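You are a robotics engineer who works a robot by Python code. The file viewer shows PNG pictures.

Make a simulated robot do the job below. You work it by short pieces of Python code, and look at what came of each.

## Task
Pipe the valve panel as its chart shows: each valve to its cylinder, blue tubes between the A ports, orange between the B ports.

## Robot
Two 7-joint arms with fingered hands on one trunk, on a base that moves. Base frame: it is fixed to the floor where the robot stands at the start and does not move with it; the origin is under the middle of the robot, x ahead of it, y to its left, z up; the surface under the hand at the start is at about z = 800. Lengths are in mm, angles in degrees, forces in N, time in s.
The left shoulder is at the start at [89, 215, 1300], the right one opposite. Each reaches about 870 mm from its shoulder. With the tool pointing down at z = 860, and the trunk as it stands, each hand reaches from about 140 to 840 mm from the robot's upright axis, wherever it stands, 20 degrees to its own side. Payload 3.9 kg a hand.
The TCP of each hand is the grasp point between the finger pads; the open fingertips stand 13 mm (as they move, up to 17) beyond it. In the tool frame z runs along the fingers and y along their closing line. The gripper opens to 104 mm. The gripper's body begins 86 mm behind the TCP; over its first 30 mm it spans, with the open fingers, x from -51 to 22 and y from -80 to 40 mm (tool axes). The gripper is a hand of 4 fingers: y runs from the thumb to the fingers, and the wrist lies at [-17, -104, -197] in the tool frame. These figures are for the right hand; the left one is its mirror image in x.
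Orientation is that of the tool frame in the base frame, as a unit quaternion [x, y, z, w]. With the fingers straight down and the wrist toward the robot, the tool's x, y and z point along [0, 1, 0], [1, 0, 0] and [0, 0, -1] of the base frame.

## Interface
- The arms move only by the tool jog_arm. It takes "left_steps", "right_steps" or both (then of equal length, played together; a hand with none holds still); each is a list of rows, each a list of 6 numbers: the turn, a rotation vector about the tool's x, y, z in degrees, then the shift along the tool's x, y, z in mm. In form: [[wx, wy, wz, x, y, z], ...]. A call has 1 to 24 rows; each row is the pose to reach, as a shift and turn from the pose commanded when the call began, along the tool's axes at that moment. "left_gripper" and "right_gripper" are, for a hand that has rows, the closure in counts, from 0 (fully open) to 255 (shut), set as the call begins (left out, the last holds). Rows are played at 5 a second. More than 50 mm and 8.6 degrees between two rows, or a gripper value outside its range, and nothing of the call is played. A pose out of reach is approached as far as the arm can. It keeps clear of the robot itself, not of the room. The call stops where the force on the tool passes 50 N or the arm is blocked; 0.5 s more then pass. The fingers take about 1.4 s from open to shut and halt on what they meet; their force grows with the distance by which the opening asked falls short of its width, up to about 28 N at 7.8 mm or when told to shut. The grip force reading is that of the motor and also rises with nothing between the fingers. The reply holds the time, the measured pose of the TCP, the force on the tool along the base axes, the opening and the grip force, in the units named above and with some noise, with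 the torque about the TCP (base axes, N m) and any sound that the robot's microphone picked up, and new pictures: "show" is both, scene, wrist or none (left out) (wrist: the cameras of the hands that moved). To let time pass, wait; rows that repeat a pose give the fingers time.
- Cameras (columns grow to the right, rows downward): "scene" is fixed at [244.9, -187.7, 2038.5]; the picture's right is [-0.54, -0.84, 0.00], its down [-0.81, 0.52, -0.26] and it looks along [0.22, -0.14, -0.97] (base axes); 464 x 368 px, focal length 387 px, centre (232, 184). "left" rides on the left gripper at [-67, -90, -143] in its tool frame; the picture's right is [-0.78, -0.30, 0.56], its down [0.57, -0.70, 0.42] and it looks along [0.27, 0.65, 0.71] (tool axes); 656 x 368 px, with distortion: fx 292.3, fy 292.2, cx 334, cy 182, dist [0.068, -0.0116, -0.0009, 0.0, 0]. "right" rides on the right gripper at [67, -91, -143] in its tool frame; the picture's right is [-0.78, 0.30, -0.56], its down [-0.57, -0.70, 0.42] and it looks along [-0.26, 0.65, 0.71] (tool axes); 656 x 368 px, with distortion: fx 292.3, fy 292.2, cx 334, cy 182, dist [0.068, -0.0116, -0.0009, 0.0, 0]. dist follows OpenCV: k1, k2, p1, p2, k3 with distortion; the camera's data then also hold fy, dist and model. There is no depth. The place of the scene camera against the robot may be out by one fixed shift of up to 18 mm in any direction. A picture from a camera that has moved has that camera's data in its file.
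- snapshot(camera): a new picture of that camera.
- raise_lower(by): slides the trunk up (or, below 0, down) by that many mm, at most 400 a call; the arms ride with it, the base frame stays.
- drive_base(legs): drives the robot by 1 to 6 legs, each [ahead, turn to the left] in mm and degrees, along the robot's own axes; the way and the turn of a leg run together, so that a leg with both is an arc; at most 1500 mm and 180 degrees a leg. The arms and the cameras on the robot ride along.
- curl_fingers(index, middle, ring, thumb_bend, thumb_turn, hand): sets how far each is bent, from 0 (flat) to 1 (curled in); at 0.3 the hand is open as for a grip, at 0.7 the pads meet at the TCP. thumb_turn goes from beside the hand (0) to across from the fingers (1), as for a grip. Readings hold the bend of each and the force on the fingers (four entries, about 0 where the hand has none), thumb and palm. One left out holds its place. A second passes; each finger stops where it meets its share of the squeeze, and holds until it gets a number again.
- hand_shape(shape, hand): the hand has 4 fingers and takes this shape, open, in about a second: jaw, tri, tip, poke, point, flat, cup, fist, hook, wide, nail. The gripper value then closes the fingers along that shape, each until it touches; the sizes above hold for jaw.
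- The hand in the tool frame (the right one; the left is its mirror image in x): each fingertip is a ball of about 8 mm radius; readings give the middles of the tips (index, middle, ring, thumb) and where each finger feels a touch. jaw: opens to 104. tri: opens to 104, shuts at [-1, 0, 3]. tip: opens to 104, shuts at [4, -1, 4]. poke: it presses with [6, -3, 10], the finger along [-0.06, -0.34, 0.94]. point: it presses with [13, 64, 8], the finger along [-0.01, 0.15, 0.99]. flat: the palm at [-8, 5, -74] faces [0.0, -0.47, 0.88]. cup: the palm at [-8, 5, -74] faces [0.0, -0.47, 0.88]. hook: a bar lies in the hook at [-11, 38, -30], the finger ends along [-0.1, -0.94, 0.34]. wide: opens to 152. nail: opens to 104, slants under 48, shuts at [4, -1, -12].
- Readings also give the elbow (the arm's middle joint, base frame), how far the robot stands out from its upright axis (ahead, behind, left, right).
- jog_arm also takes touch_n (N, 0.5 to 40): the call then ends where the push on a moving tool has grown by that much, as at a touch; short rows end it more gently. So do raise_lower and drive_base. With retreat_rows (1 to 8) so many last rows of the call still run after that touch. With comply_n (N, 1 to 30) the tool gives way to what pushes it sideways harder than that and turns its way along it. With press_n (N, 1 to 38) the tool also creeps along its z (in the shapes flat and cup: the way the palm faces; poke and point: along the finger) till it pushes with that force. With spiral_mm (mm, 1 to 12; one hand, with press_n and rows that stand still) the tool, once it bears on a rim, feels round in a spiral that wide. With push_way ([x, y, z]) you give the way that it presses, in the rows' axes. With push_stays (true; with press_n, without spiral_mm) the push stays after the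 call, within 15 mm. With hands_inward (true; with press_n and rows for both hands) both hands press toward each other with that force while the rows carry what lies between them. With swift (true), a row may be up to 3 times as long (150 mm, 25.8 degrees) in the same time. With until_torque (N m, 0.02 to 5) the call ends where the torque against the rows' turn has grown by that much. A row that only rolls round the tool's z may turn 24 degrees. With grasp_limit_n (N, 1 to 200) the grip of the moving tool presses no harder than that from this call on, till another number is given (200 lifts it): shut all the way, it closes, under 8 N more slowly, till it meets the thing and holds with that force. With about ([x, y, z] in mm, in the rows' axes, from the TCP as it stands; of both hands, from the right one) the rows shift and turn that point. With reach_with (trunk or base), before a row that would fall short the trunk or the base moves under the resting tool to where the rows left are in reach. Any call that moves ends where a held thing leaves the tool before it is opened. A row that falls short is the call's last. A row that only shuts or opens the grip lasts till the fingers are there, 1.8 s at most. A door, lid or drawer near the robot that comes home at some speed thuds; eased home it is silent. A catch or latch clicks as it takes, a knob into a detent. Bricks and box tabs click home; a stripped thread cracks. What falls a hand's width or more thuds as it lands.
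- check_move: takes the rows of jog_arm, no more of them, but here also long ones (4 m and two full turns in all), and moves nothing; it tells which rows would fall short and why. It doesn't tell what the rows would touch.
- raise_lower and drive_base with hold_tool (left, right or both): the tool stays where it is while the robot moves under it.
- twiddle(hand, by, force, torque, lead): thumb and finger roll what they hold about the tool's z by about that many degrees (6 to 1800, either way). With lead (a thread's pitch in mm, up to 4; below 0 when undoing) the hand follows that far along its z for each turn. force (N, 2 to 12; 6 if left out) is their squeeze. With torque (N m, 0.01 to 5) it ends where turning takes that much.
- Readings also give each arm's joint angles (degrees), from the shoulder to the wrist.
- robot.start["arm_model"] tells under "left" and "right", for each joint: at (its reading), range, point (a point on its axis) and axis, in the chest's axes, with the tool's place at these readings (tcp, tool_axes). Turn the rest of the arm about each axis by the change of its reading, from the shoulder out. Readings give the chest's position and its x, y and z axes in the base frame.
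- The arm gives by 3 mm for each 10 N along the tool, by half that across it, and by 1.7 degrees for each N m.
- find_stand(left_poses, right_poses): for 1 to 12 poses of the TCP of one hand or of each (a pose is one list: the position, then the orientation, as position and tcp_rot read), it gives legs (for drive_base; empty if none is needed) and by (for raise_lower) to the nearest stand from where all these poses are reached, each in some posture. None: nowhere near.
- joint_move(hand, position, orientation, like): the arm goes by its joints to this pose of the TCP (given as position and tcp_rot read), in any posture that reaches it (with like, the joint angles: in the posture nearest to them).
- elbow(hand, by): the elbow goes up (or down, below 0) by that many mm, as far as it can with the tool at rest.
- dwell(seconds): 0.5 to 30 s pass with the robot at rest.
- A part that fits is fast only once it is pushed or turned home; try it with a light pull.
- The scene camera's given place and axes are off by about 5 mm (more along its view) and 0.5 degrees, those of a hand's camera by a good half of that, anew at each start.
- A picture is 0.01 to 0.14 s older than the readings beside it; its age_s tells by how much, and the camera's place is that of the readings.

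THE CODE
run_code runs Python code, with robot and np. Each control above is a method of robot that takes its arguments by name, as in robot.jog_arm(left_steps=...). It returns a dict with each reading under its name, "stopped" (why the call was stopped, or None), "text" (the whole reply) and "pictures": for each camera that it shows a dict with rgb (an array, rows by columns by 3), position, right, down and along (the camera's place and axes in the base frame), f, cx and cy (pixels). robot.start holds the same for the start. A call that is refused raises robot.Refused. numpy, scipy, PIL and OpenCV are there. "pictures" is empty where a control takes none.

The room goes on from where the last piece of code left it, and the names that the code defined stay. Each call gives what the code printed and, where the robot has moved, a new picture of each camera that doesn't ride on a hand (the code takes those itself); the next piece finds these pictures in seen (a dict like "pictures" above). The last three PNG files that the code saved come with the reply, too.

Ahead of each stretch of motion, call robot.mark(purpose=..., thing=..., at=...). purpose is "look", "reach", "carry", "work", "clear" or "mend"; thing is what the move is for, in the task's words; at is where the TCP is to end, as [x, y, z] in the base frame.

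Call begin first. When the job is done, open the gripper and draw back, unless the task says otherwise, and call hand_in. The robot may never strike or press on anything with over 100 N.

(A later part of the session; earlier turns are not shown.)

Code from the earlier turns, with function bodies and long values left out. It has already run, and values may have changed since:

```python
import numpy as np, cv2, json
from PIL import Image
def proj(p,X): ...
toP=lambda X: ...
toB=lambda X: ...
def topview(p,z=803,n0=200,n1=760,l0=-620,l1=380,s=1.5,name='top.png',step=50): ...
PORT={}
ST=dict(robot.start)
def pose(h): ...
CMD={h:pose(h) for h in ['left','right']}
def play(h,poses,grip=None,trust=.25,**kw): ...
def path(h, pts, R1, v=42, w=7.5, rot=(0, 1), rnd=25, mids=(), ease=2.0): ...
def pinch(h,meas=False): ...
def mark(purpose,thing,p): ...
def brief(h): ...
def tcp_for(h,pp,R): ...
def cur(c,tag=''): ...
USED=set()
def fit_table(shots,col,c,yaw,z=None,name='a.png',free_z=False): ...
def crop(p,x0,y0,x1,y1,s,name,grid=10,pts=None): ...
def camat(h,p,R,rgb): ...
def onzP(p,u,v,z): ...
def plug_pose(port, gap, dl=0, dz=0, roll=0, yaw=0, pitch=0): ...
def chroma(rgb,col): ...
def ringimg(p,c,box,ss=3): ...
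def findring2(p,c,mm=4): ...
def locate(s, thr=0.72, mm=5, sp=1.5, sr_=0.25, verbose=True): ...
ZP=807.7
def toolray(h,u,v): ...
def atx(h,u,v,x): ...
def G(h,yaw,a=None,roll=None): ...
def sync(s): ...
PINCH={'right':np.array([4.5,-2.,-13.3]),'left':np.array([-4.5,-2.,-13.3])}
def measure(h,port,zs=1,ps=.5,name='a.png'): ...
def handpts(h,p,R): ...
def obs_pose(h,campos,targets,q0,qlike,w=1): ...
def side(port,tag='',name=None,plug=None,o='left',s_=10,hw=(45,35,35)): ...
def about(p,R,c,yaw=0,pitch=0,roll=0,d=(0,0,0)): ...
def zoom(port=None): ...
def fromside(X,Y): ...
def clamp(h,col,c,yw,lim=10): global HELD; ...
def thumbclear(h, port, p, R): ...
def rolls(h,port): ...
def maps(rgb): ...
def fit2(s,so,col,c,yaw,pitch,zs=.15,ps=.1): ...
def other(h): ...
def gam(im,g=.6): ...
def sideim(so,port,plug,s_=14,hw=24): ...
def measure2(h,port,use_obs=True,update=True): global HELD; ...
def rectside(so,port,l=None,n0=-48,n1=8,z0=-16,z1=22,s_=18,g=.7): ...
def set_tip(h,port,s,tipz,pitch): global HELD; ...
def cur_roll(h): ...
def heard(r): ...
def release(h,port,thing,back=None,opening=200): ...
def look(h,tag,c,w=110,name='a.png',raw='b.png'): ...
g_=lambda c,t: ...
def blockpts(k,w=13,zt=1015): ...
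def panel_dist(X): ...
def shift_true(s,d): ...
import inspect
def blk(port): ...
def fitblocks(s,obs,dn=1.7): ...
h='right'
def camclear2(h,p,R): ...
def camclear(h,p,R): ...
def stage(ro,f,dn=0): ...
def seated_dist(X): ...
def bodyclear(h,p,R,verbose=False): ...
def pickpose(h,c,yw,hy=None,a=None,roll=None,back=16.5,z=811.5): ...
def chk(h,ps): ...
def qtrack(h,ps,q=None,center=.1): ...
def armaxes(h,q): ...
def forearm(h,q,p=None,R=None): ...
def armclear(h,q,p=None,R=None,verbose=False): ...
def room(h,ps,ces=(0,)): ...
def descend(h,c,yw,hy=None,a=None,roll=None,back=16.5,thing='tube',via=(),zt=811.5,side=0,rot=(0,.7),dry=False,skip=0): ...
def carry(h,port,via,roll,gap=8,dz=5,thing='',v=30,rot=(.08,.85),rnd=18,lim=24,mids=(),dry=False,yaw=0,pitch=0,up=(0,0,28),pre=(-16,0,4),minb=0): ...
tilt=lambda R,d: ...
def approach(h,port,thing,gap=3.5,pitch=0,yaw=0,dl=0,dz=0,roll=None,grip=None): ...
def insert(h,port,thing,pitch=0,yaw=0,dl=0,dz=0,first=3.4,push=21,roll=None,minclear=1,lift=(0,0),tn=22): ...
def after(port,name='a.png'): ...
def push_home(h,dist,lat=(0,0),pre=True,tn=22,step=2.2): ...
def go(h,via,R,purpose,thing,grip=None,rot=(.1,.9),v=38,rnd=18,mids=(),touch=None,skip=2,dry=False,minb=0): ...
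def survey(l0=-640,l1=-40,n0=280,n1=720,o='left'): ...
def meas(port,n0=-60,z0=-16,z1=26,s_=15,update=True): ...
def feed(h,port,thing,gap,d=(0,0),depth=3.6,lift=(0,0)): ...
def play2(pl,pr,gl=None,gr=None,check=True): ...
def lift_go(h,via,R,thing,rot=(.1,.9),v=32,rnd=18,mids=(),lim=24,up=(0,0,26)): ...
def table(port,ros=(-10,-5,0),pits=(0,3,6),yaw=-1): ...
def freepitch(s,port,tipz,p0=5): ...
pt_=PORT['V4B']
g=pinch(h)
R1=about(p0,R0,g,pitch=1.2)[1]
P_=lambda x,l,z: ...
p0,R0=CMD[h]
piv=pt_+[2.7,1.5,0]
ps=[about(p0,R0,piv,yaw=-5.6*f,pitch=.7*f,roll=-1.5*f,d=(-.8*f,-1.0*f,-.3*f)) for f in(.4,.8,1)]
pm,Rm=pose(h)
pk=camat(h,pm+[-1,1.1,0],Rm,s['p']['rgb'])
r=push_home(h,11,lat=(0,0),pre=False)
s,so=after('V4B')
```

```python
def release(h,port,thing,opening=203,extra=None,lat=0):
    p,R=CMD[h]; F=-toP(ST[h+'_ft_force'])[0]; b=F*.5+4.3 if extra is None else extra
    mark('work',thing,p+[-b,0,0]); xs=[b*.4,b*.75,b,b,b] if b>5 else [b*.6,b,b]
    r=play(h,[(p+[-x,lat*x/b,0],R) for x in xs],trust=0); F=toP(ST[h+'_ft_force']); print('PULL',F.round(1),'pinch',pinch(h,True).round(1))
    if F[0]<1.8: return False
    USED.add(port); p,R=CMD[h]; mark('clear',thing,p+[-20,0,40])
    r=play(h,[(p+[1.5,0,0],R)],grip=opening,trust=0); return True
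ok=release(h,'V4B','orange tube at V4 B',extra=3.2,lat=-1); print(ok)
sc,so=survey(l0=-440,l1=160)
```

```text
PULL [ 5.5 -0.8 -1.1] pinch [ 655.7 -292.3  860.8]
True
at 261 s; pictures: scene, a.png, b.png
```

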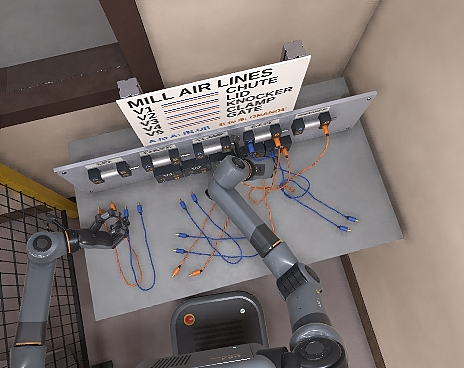

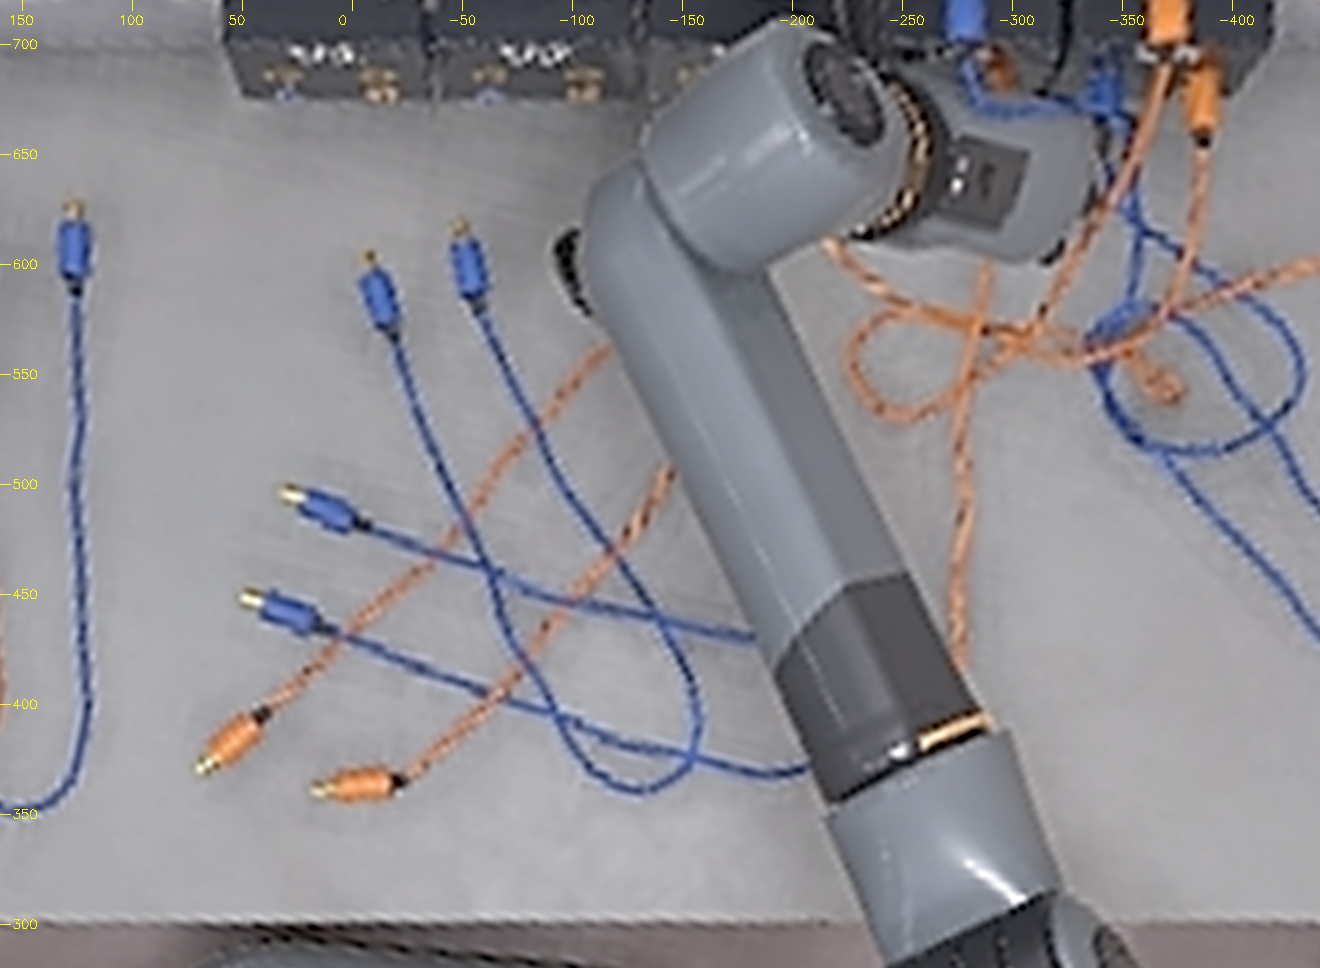

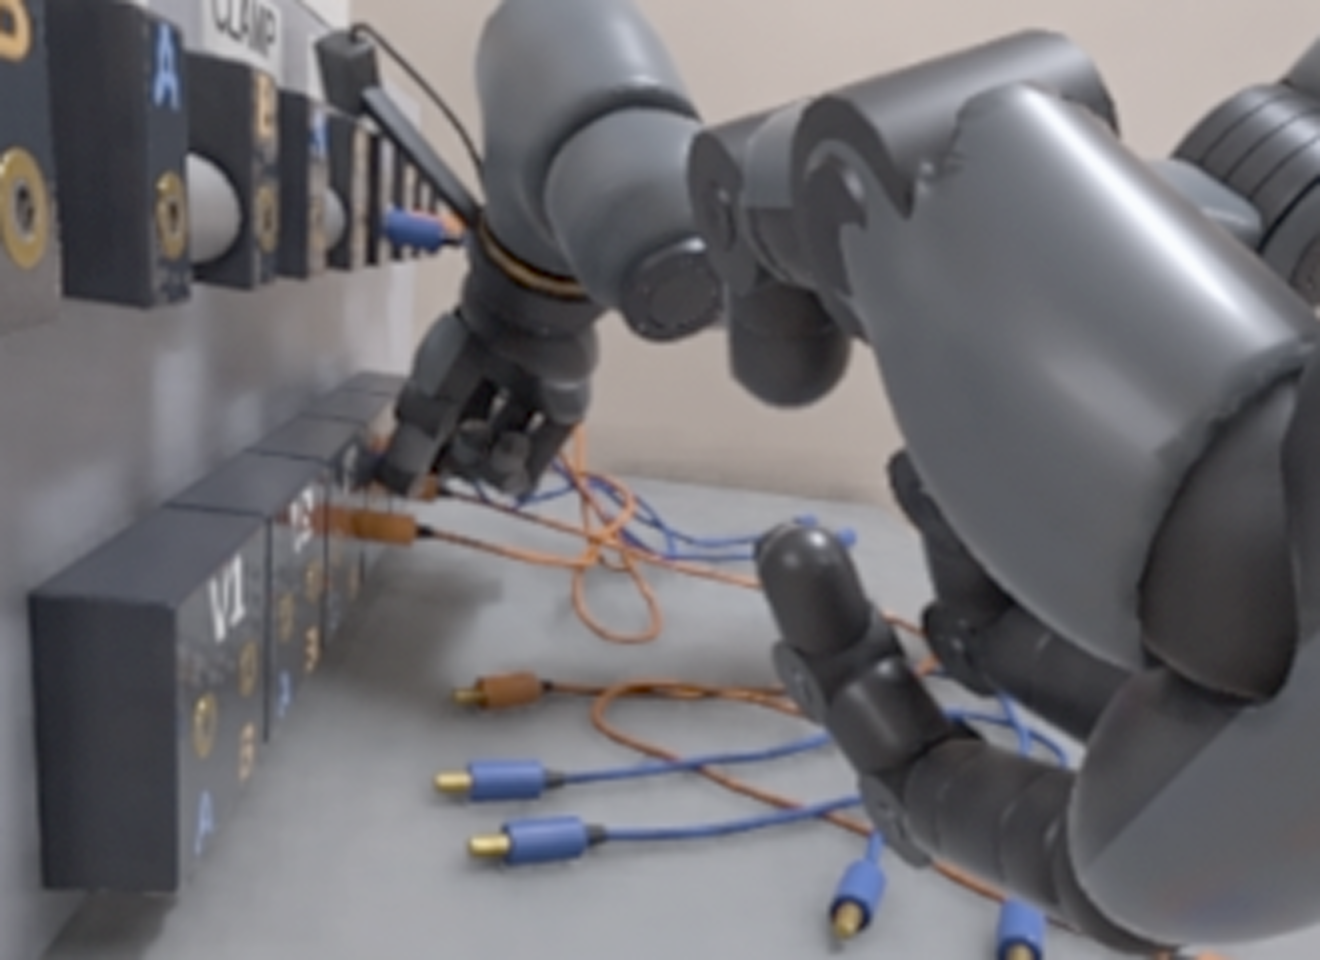

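```python
locate(so,thr=.75,verbose=False)
uv=lambda x,y:(655-(130+x/4),367-(20+y/4))
f_=onzP(so['pk'],*uv(484,693),ZP); r_=onzP(so['pk'],*uv(540,686),ZP); t_=onzP(so['pk'],*uv(455,698),ZP); print(f_,r_,t_,np.degrees(np.arctan2(*(t_-r_)[1::-1])))
g=pinch(h)
r=go(h,[g+[-10,0,14],[624,-275,888],[612,-215,892],[592,-150,872],[586,-138,853]],G(h,14,27,11),'reach','orange tube for CLAMP B',grip=198,rot=(.3,1),v=26,rnd=8,skip=3)
if r: s=look(h,'O2a hover',[595,-135],w=70)
```

```text
[ 605.7 -141.1  807.7] [ 583.7 -153.9  807.7] [ 616.4 -133.4  807.7] 32.10621595479401
10 rows every row is in reach cam 9 body 31 arm 45 (end 61) j6 -101..-84 j2min 10
right t 263.1 pinch [ 586.7 -139.   851.8] cmd [ 586.2 -138.3  852.7] F [-0.2 -0.1  0. ] w 23.6 gf 0.0 ff [0.0, 0.0, 0.0, 0.0, 0.0, 0.0] q [ 12  14 -45  93 -16 -84 131] el [ 176. -283. 1013.] chest z 1289.2
   tips [9.2, 19.1, -10.7] [1.6, -21.6, -13.5] stopped: None {} {}
locate [-0.69  0.01 -1.78  0.05  0.06  0.05] {'V2A': (0.9, [0.0, 0.0]), 'V2B': (0.89, [-0.1, -0.0]), 'V3A': (0.96, [0.0, 0.0]), 'V4A': (0.96, [0.1, -0.1])}
at 263 s; pictures: scene, b.png, a.png
```

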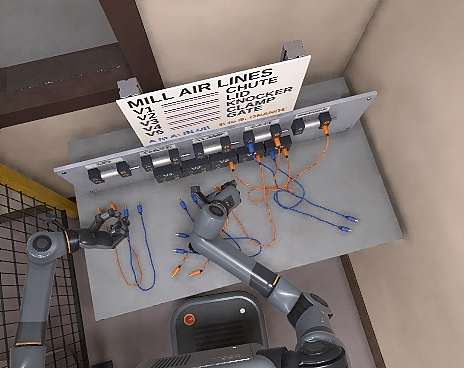

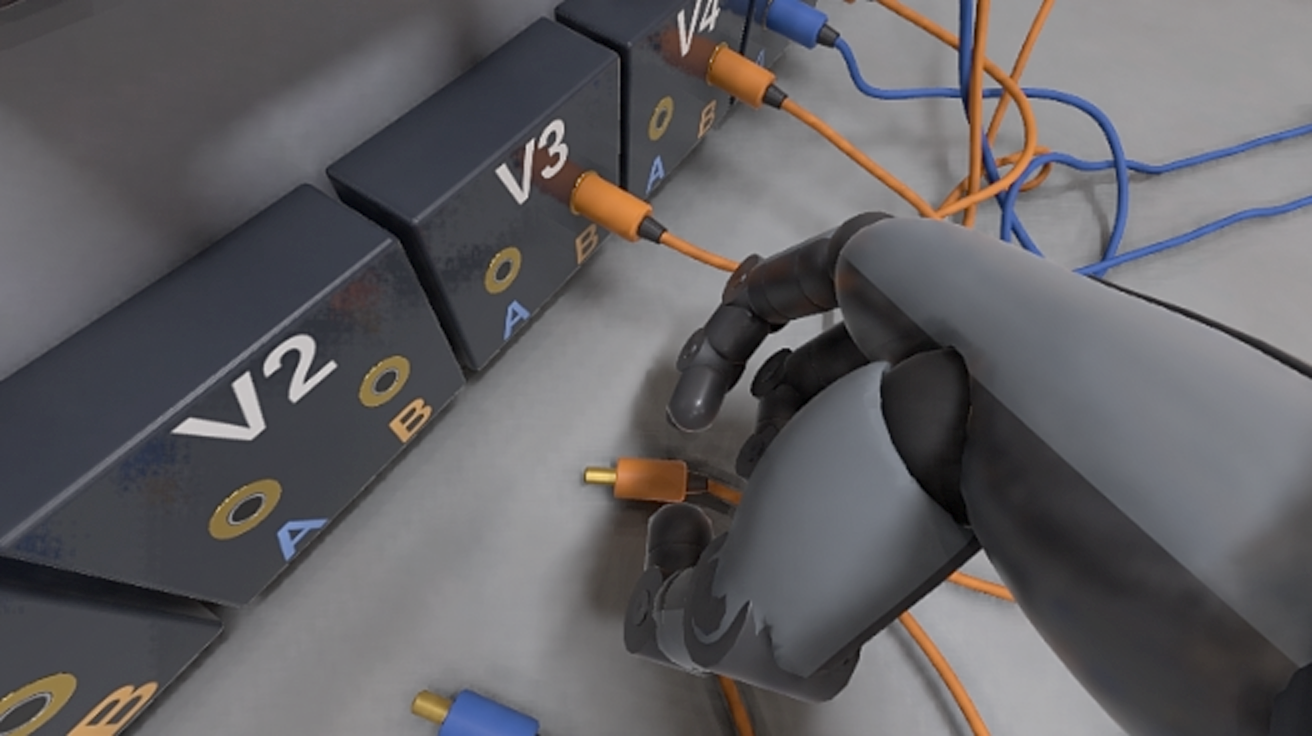

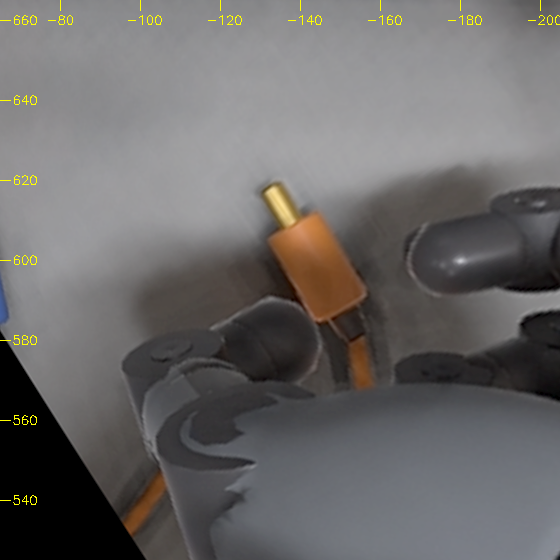

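```python
sync(s); cb,yb=fit_table([s],'O',[609.5,-138.5],29,name='b.png'); print(cb,yb)
ok=descend(h,cb,yb,hy=yb-11,a=27.5,roll=10,back=17,thing='orange tube for CLAMP B',zt=811.5,side=-1.2)
if ok:
    s=cur(h,'down'); Image.fromarray(gam(crop(s['p'],270,170,420,330,5,None))).save('c.png')
    if pinch(h)[2]<814.5:
        s=clamp(h,'O',None,None,lim=24); rolls(h,'CLAMPB')
```

```text
[ 608.16 -137.6   807.7 ] 29.51916718847147
every row is in reach arm [61 61 61 61 61 61 61 61] body [31, 23, 25, 26, 26, 27, 27, 28]
right t 265.5 pinch [ 593.7 -147.   812.1] cmd [ 594. -147.  809.] F [-0.9 -0.5  1.9] w 23.7 gf 0.1 ff [0.6, 0.0, 1.1, 0.0, 0.0, 0.0] q [ 13  16 -47  86 -16 -74 132] el [ 177. -288. 1015.] chest z 1289.0
   tips [8.6, 19.1, -12.2] [1.6, -21.6, -13.5] stopped: None {} {'right_touch': [[4.7, 22.7, -4.7], None, [-35.8, 25.8, -26.9], None]}
right t 267.4 pinch [ 593.9 -147.2  811.6] cmd [ 593.9 -147.2  811.6] F [-1.   0.2  2.7] w 6.2 gf 23.9 ff [20.7, 0.1, 0.0, 0.1, 20.3, 0.0] q [ 13  16 -47  86 -16 -74 132] el [ 177. -288. 1015.] chest z 1288.9
   tips [7.9, 7.3, -11.9] [-0.5, -13.5, -14.5] stopped: None {} {'right_touch': [[4.8, 2.7, -8.1], None, None, [2.2, -9.1, -8.8]]}
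locate [ 0.31  0.55 -1.22 -0.    0.05 -0.03] {'V2A': (0.96, [-0.0, 0.1]), 'V2B': (0.97, [0.1, -0.1]), 'V3A': (0.97, [0.1, -0.0]), 'V4A': (0.96, [-0.0, -0.0])}
held: pinch z 810.4 c [16.24 -7.05 -3.12] d [ 0.83 -0.28  0.49] pinch in plug axes [-16.08  -1.04   2.69]
-20 cam 23 knuckles 30.6 | -15 cam 23 knuckles 26.6 | -10 cam 23 knuckles 22.8 | -5 cam 23 knuckles 19.1 | 0 cam 23 knuckles 15.7 | 5 cam 23 knuckles 12.8 | 10 cam 23 knuckles 10.4 | 15 cam 23 knuckles 8.9 | 20 cam 23 knuckles 8.1 | 25 cam 23 knuckles 8.4 | 30 cam 23 knuckles 9.6 | 35 cam 23 knuckles 11.6 |
at 267 s; pictures: scene, b.png, c.png, a.png
```

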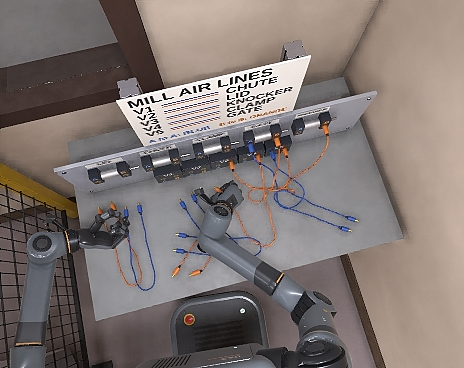

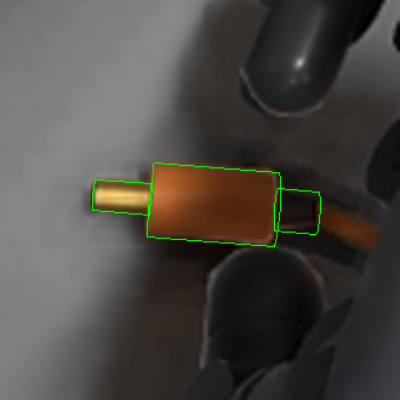

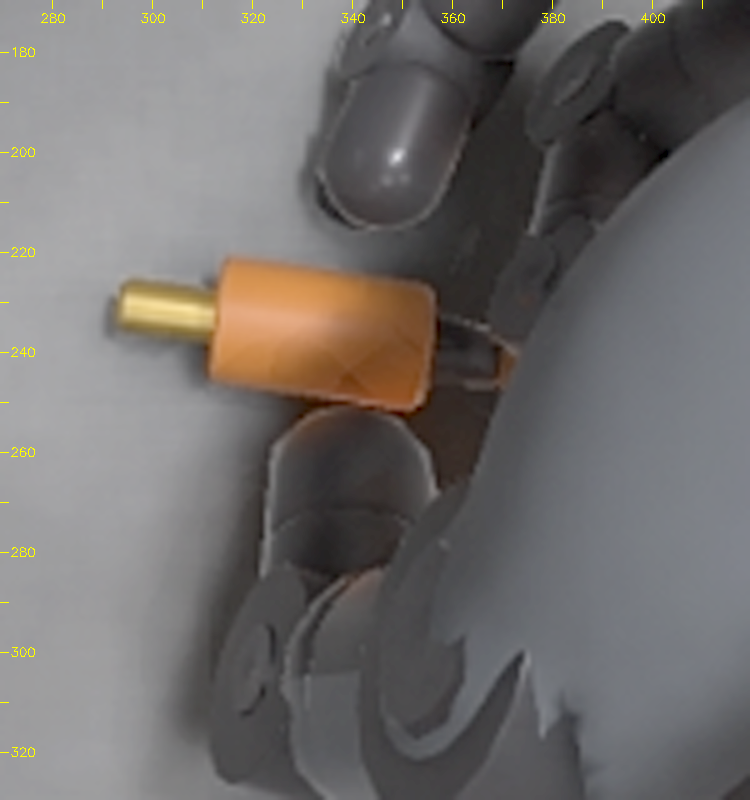

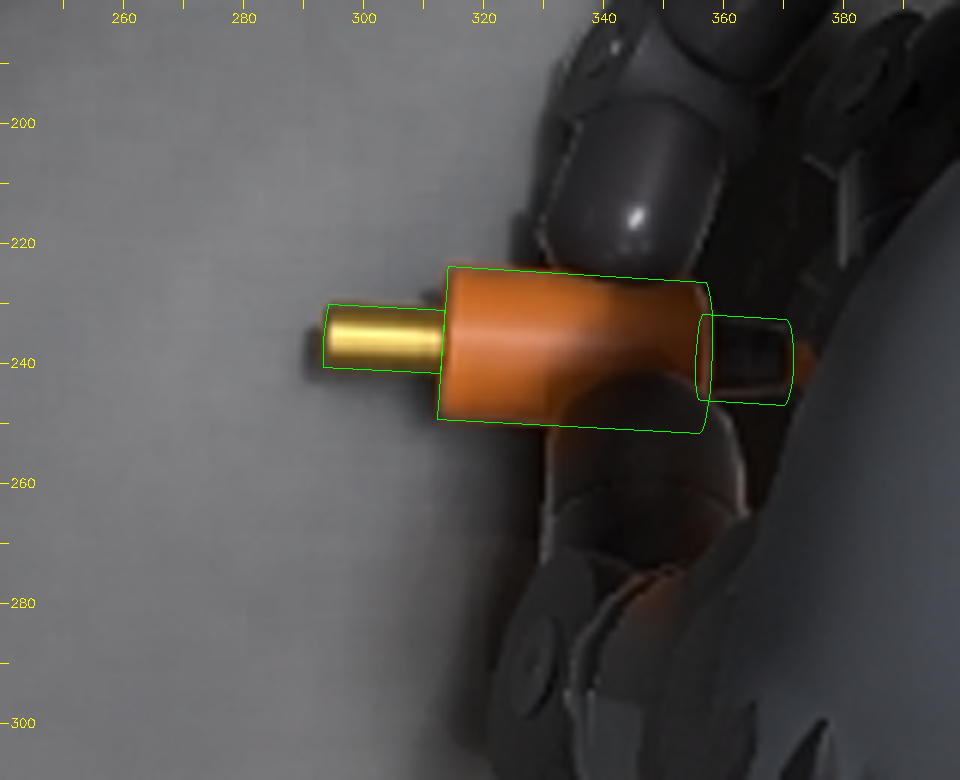

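```python
def carry(h,port,via,roll,gap=8,dz=5,thing='',v=30,rot=(.08,.85),rnd=18,mids=(),dry=False,yaw=0,pitch=0,up=(0,0,28),pre=(-16,0,4),minb=0):
    pp,RR=plug_pose(port,gap,dz=dz,roll=roll,yaw=yaw,pitch=pitch); g=pinch(h); e=pp+RR@PINCH[h]
    ps=[(CMD[h][0]+[0,0,z],CMD[h][1]) for z in(3,9)]
    keep=CMD[h]; CMD[h]=ps[-1]; ps+=path(h,[g+np.array(up,float)]+list(via)+[e+np.array(pre,float),e],RR,v=v,rnd=rnd,rot=rot,mids=mids); CMD[h]=keep
    ck=chk(h,ps); cl=min(camclear(h,*x) for x in ps); Q=qtrack(h,ps,center=0); ac=[armclear(h,q[:7],*x) for q,x in zip(Q,ps)]; bc=[bodyclear(h,*x) for x in ps]
    print(len(ps),'rows',ck[:200],'cam %.0f arm %.0f body %.0f j6 %.0f j2 %.0f'%(cl,min(ac),min(bc),Q[:,5].min(),Q[:,1].min()))
    if dry or 'every row' not in ck or cl<3 or min(ac)<0 or min(bc)<minb: print('NOT MOVED',np.round(ac).astype(int),np.round(bc).astype(int)); return None
    mark('carry',thing,pp)
    r=play(h,ps,trust=0); brief(h); return r
r=carry(h,'CLAMPB',[[592,-165,900],[604,-188,965]],roll=2,gap=17,dz=1,thing='orange tube to CLAMP B',rot=(.05,.8),up=(0,0,26),pre=(-6,0,-6),v=28)
if r: s,so=meas('CLAMPB',update=False)
```

```text
11 rows every row is in reach cam 54 arm 61 body 23 j6 -112 j2 5
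right t 269.9 pinch [ 621.5 -193.4  980.7] cmd [ 622.6 -191.3  980.9] F [-1.2 -0.2 -0.1] w 5.5 gf 10.7 ff [11.1, 0.1, 0.0, 0.0, 10.1, 0.0] q [  26    7  -33   91  -15 -113  143] el [ 251. -248. 1039.] chest z 1288.9
   tips [7.9, 7.3, -11.9] [0.1, -14.3, -13.5] stopped: None {} {'right_touch': [[5.9, 3.4, -7.6], None, None, [2.0, -9.4, -8.4]]}
locate [-0.83 -0.99 -1.38  0.13  0.26  0.03] {'CLAMPB': (0.86, [0.1, 0.1]), 'V3A': (0.74, [-0.2, 0.3]), 'V4A': (0.73, [0.0, -0.7])}
obs [ 0.52 -0.34  2.5   0.15 -0.02 -0.26] 10
slip [0.54 0.05 4.68] -6.1 0.5 | yaw -6.1 pitch 0.2 tip-port [-17.3   -2.11   4.28]
at 270 s; pictures: scene, a.png, b.png
```

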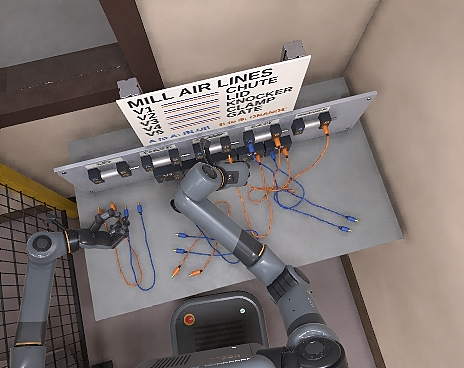

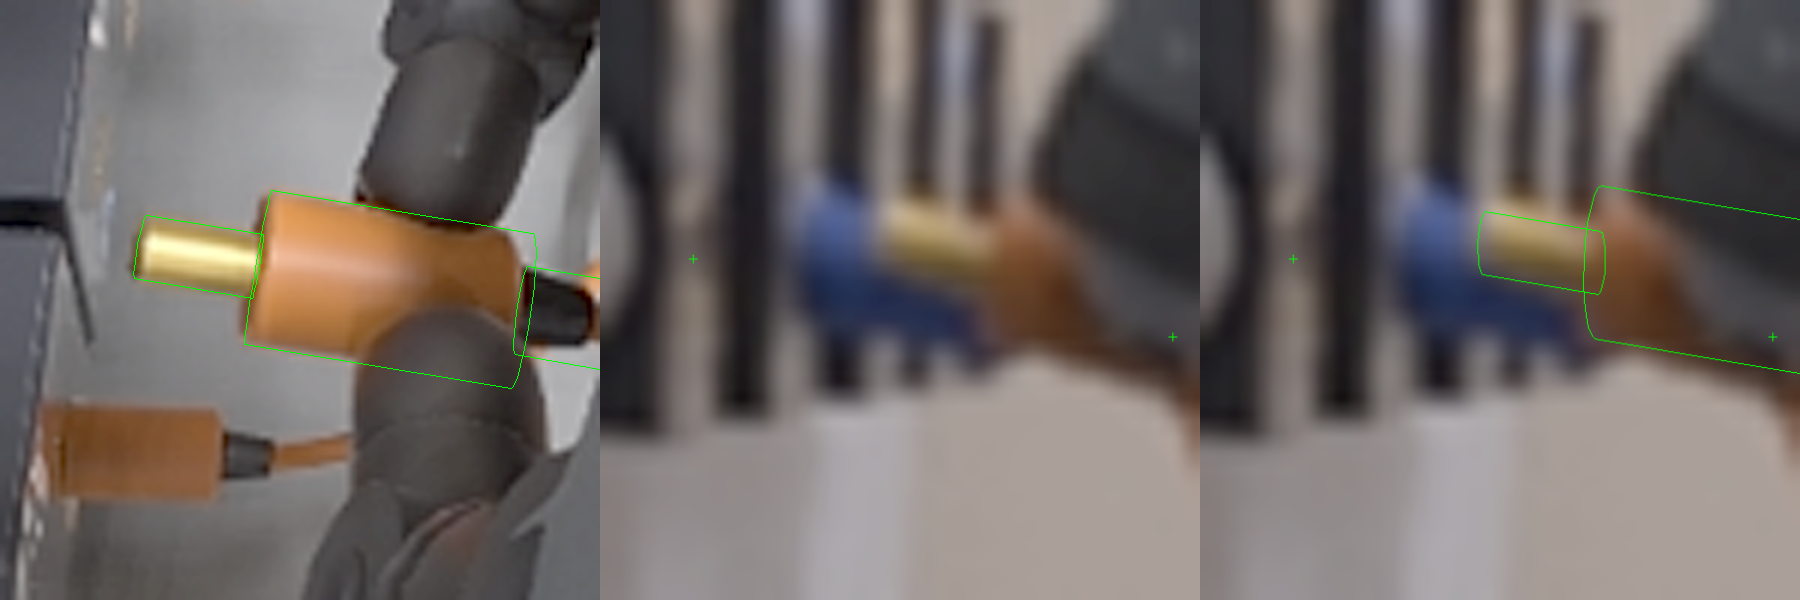

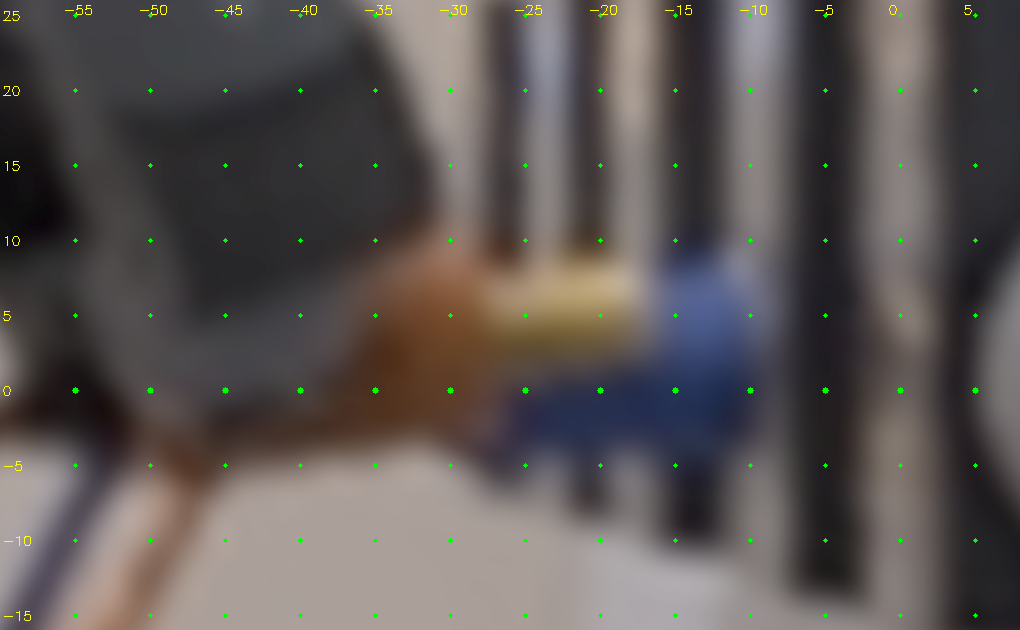

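```python
pi=freepitch(s,'CLAMPB',4.6); set_tip(h,'CLAMPB',s,4.6,(pi+7.2)/2)
def table(port,ros=(-10,-5,0),pits=(0,3,6),yaw=-2):
    for ro in ros:
        for pit in pits:
            x=[plug_pose(port,g_,roll=ro,yaw=yaw,pitch=pit) for g_ in(10,4,-8,-21)]; Q=qtrack(h,x,center=0)
            print(ro,pit,chk(h,x)[:34],'j6 %.0f'%Q[:,5].min(),end=' '); bodyclear(h,*plug_pose(port,-13.5,roll=ro,yaw=yaw,pitch=pit),True)
table('CLAMPB',ros=(-4,2,8),pits=(0,2,4))
```

```text
free pitch 7.3 yaw -2.7 tip [-16.97  -1.89   4.64]
tip-port [-16.97  -1.91   4.6 ] yaw -2.7 pitch 7.2 pinch in plug axes [-16.9  -1.5   1.3] d [ 0.89 -0.26  0.36]
-4 0 every row is in reach j6 -114 plugs iPIP 17 | panel thIP 3 | bench thD 173 | cam-plugs 197 cam-panel 0 wrist [ 597.  -80. 1149.]
-4 2 every row is in reach j6 -114 plugs iPIP 17 | panel thIP 4 | bench rPIP 171 | cam-plugs 197 cam-panel 6 wrist [ 591.  -80. 1147.]
-4 4 every row is in reach j6 -114 plugs iPIP 17 | panel thIP 4 | bench rPIP 169 | cam-plugs 197 cam-panel 12 wrist [ 585.  -80. 1144.]
2 0 every row is in reach j6 -114 plugs iPIP 13 | panel thIP 3 | bench rPIP 171 | cam-plugs 191 cam-panel 1 wrist [ 596.  -99. 1160.]
2 2 every row is in reach j6 -114 plugs iPIP 13 | panel thIP 4 | bench rPIP 169 | cam-plugs 191 cam-panel 7 wrist [ 590.  -98. 1157.]
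2 4 every row is in reach j6 -114 plugs iPIP 12 | panel thIP 4 | bench rPIP 167 | cam-plugs 191 cam-panel 14 wrist [ 583.  -98. 1154.]
8 0 every row is in reach j6 -114 plugs iPIP 10 | panel thIP 4 | bench rPIP 169 | cam-plugs 185 cam-panel 1 wrist [ 595. -118. 1168.]
8 2 every row is in reach j6 -114 plugs iPIP 9 | panel thIP 4 | bench rPIP 167 | cam-plugs 185 cam-panel 8 wrist [ 589. -118. 1165.]
8 4 every row is in reach j6 -112 plugs iPIP 9 | panel thIP 5 | bench rPIP 165 | cam-plugs 185 cam-panel 15 wrist [ 582. -118. 1162.]
at 270 s; pictures: scene
```

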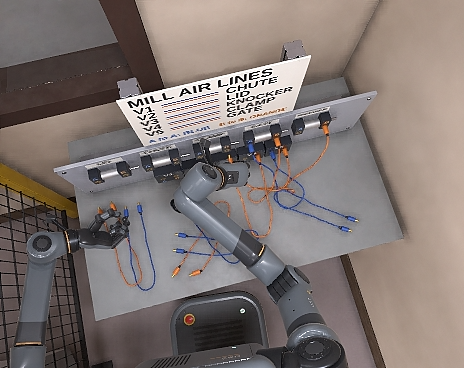

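```python
r=approach(h,'CLAMPB','orange tube to CLAMP B',gap=4.5,pitch=1.8,yaw=-2.5,dz=-.3,dl=-.2,roll=4)
def check2(port):
    s,so=meas(port,n0=-46,z0=-16,z1=20,s_=18,update=False); freepitch(s,port,0)
    if port[0]!='V': Image.fromarray(gam(crop(s['p'],230,180,380,290,7,None,pts=proj(s['pk'],toB(np.vstack([np.array(blockpts(port))+[[1.7,0,0],[1.7,0,0],[0,0,0],[0,0,0]],PORT[port]])))))).save('c.png')
    return s,so
s,so=check2('CLAMPB')
```

```text
right t 270.9 pinch [ 635.8 -191.2  978.8] cmd [ 634.2 -190.5  977. ] F [ 0.2  1.  -0.3] w 5.5 gf 10.7 ff [11.1, 0.0, 0.1, 0.0, 10.0, 0.0] q [  31    5  -30   86  -11 -115  140] el [ 275. -237. 1051.] chest z 1288.9
   tips [7.9, 7.3, -11.9] [0.1, -14.3, -13.5] stopped: None {} {'right_touch': [[6.8, 3.4, -8.3], None, None, [1.1, -9.5, -9.1]]}
locate [0. 0. 0. 0. 0. 0.] {}
obs [ 0.53 -0.33  2.52  0.16 -0.   -0.24] 9
slip [0.02 0.21 0.83] -1.2 0.2 | yaw -3.7 pitch 2.0 tip-port [-4.49 -0.02  0.42]
free pitch 1.3 yaw -3.1 tip [-4.51 -0.07 -0.07]
at 271 s; pictures: scene, a.png, b.png, c.png
```

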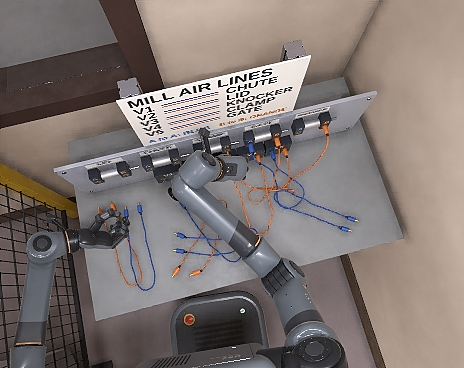

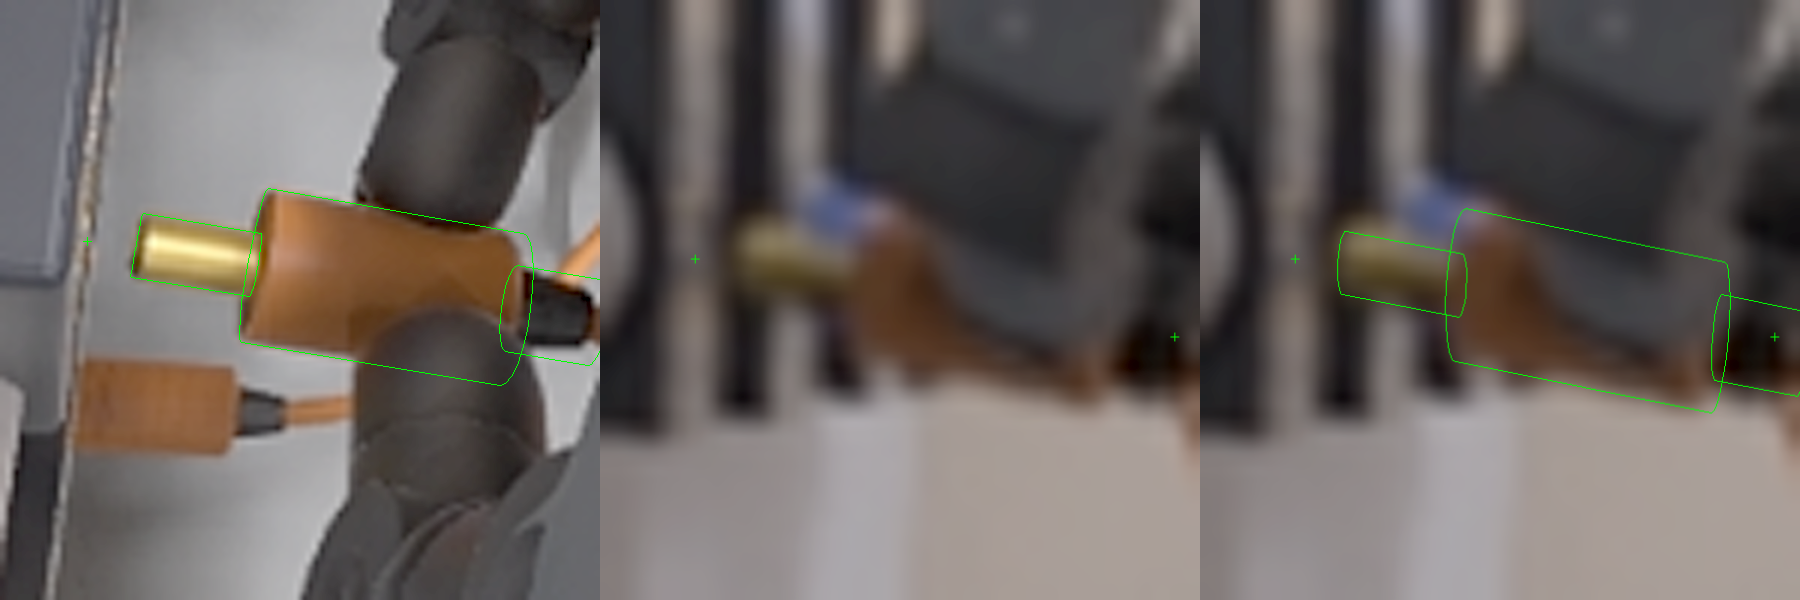

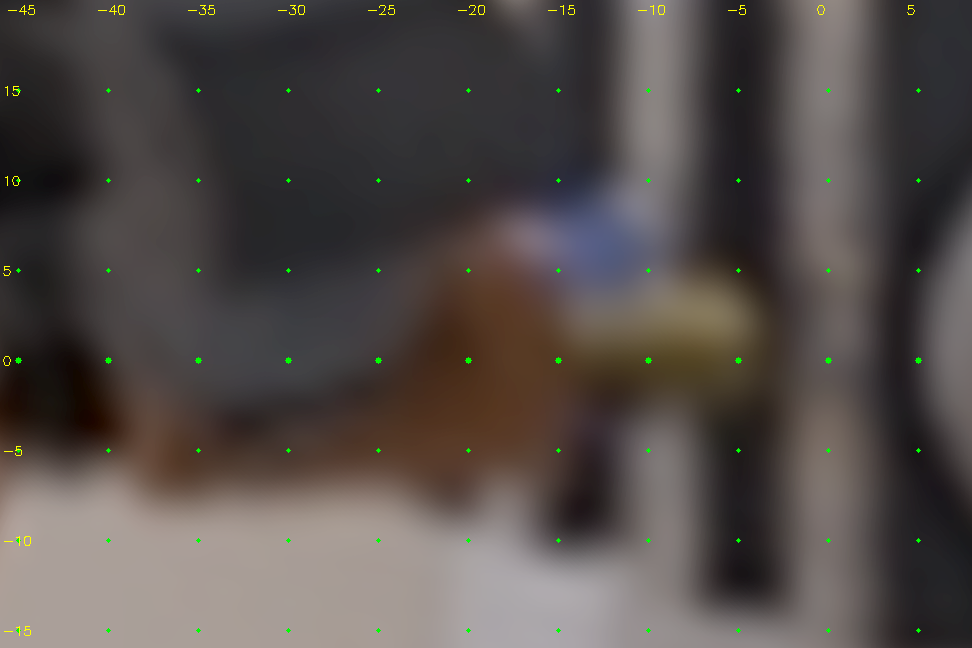

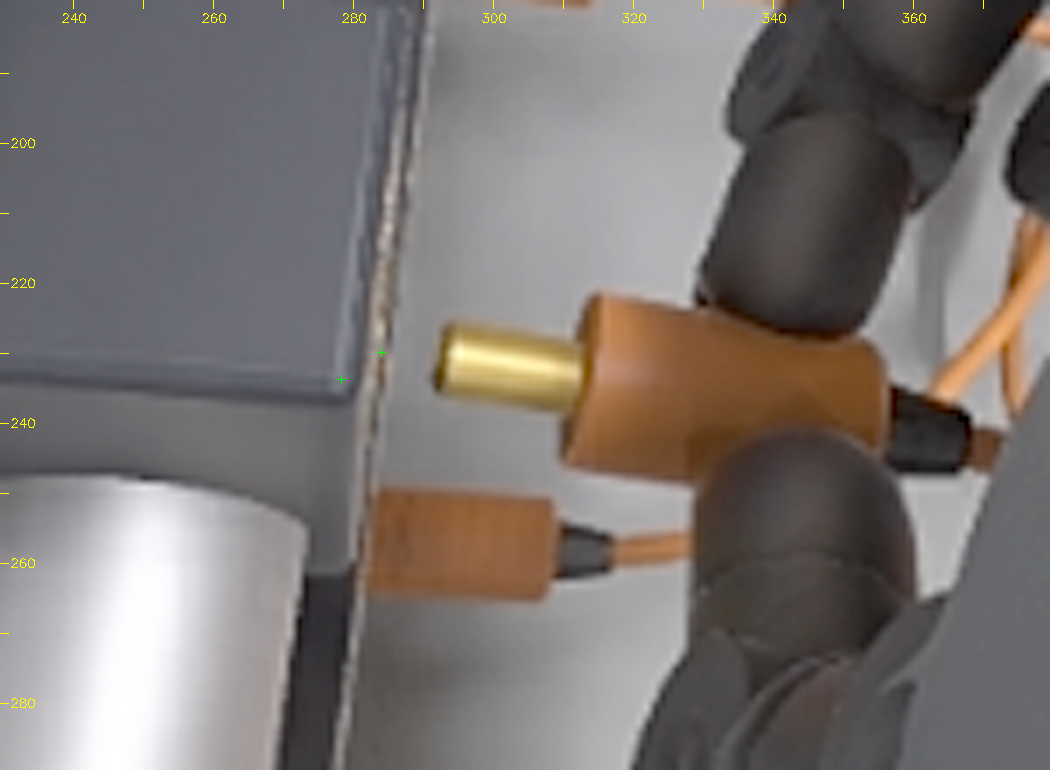

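```python
def seat(h,port,thing,gap,d=(0,0),lift=(0,0),ramp=1.0,push=17,depth=3.2,tn=22,rel=True):
    p,R=CMD[h]; o=np.array([0,d[0],d[1]]); mark('work',thing,p+[gap+11,d[0],d[1]])
    xs=np.linspace(0,gap+depth,int(np.ceil((gap+depth)/2.0))+1)[1:]
    r=play(h,[(p+o+[x,0,0],R) for x in xs],touch_n=5.5,trust=0); F=toP(ST[h+'_ft_force']); print('fed F',F.round(1),r['stopped'])
    if r['stopped'] or F[0]<-4.6: brief(h); return False
    p,R=CMD[h]; xs=np.r_[([.7] if abs(lift[1])>1 else []),np.arange(2.3,push,2.3),push,push]
    ps=[(p+[x,lift[0]+ramp*min(1,x/10),lift[1]],R) for x in xs]
    r=play(h,ps,touch_n=tn,trust=0)
    if not r['stopped']: CMD[h]=ps[-1]
    brief(h); print('HEARD',heard(r),'moved',(pose(h)[0]-p).round(1),'torque',(toP(ST[h+'_wrist_torque'])*1000).round())
    if heard(r)=='snap' and rel: return release(h,port,thing,lat=-ramp)
    return False
ok=seat(h,'CLAMPB','orange tube into CLAMP B',4.2,d=(.1,-.3),lift=(0,.8)); print(ok); s,so=after('CLAMPB')
```

```text
fed F [-2.  -0.6 -0.9] None
right t 273.9 pinch [ 652.9 -191.7  978.8] cmd [ 658.6 -189.4  977.5] F [-14.2  -1.   -0.7] w 5.5 gf 24.3 ff [23.0, 0.0, 0.1, 0.0, 21.1, 0.0] q [  35    5  -30   80   -8 -113  141] el [ 288. -235. 1064.] chest z 1289.9
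   tips [7.9, 7.3, -11.9] [-2.0, -12.8, -14.1] stopped: None {'heard': 'snap'} {'right_touch': [[4.2, 4.4, -7.9], None, None, [1.1, -8.1, -7.7]]}
HEARD snap moved [11.4 -1.4  2.1] torque [ 22. -35.   0.]
PULL [ 7.5 -0.2  0.8] pinch [ 650.1 -190.6  978.5]
True
at 276 s; pictures: scene, a.png
```

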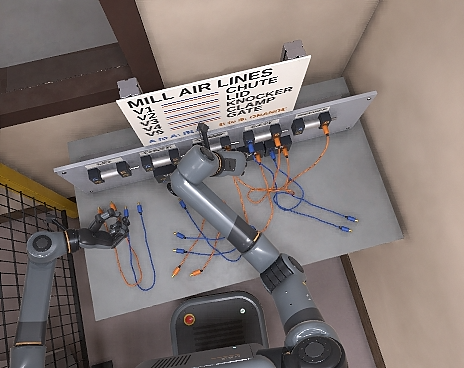

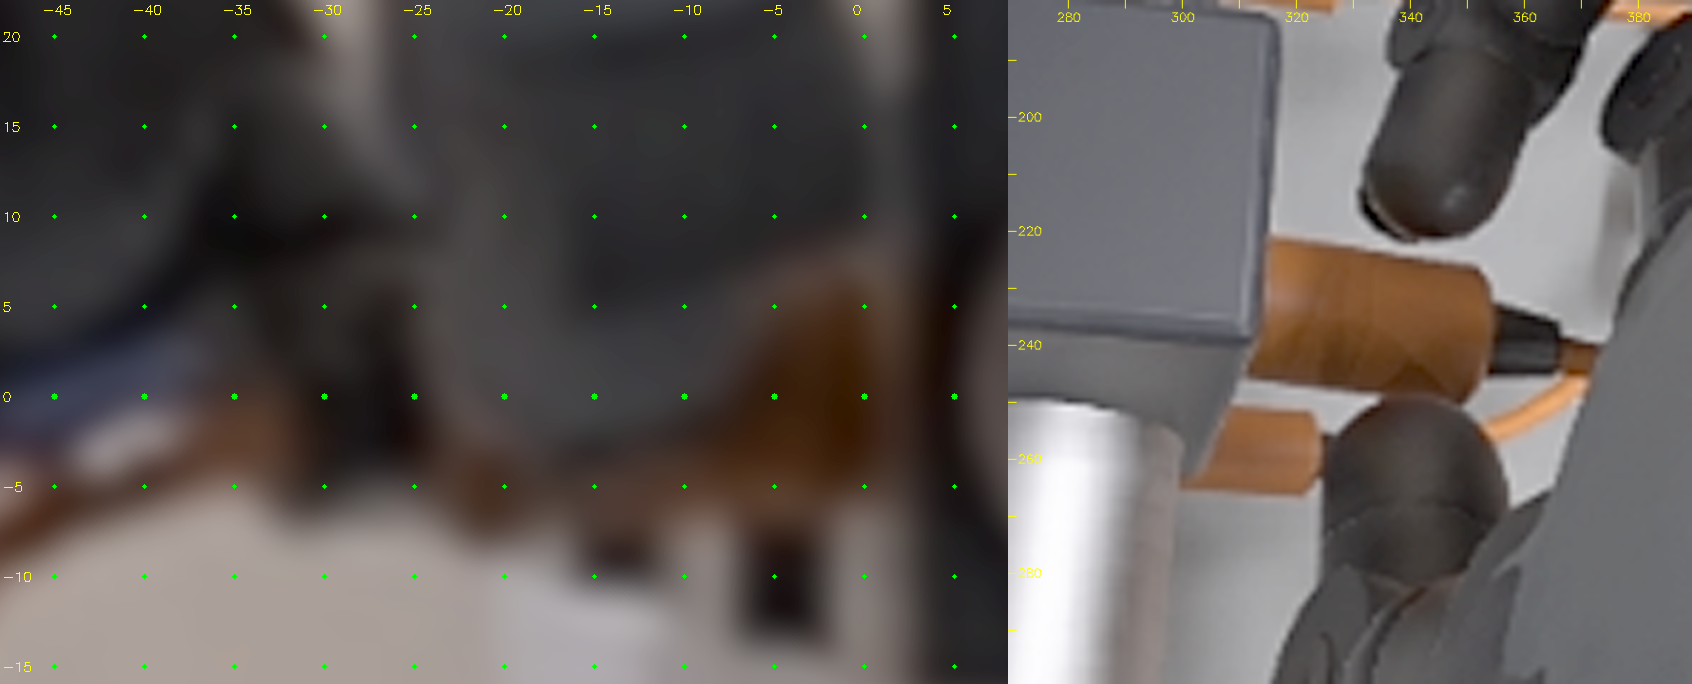

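```python
src=inspect.getsource(release).replace('F*.5+4.3','F*.5+3.1'); exec(src)
sc=cur('scene','survey'); Image.fromarray(gam(topview(sc['p'],z=807,l0=-660,l1=-260,n0=280,n1=620,s=3.2,name=None,step=20),.8)).save('a.png')
Image.fromarray(cv2.resize(sc['p']['rgb'][90:330,60:420],None,fx=4,fy=4,interpolation=cv2.INTER_CUBIC)).save('b.png')
```

```text
at 276 s; pictures: a.png, b.png
```

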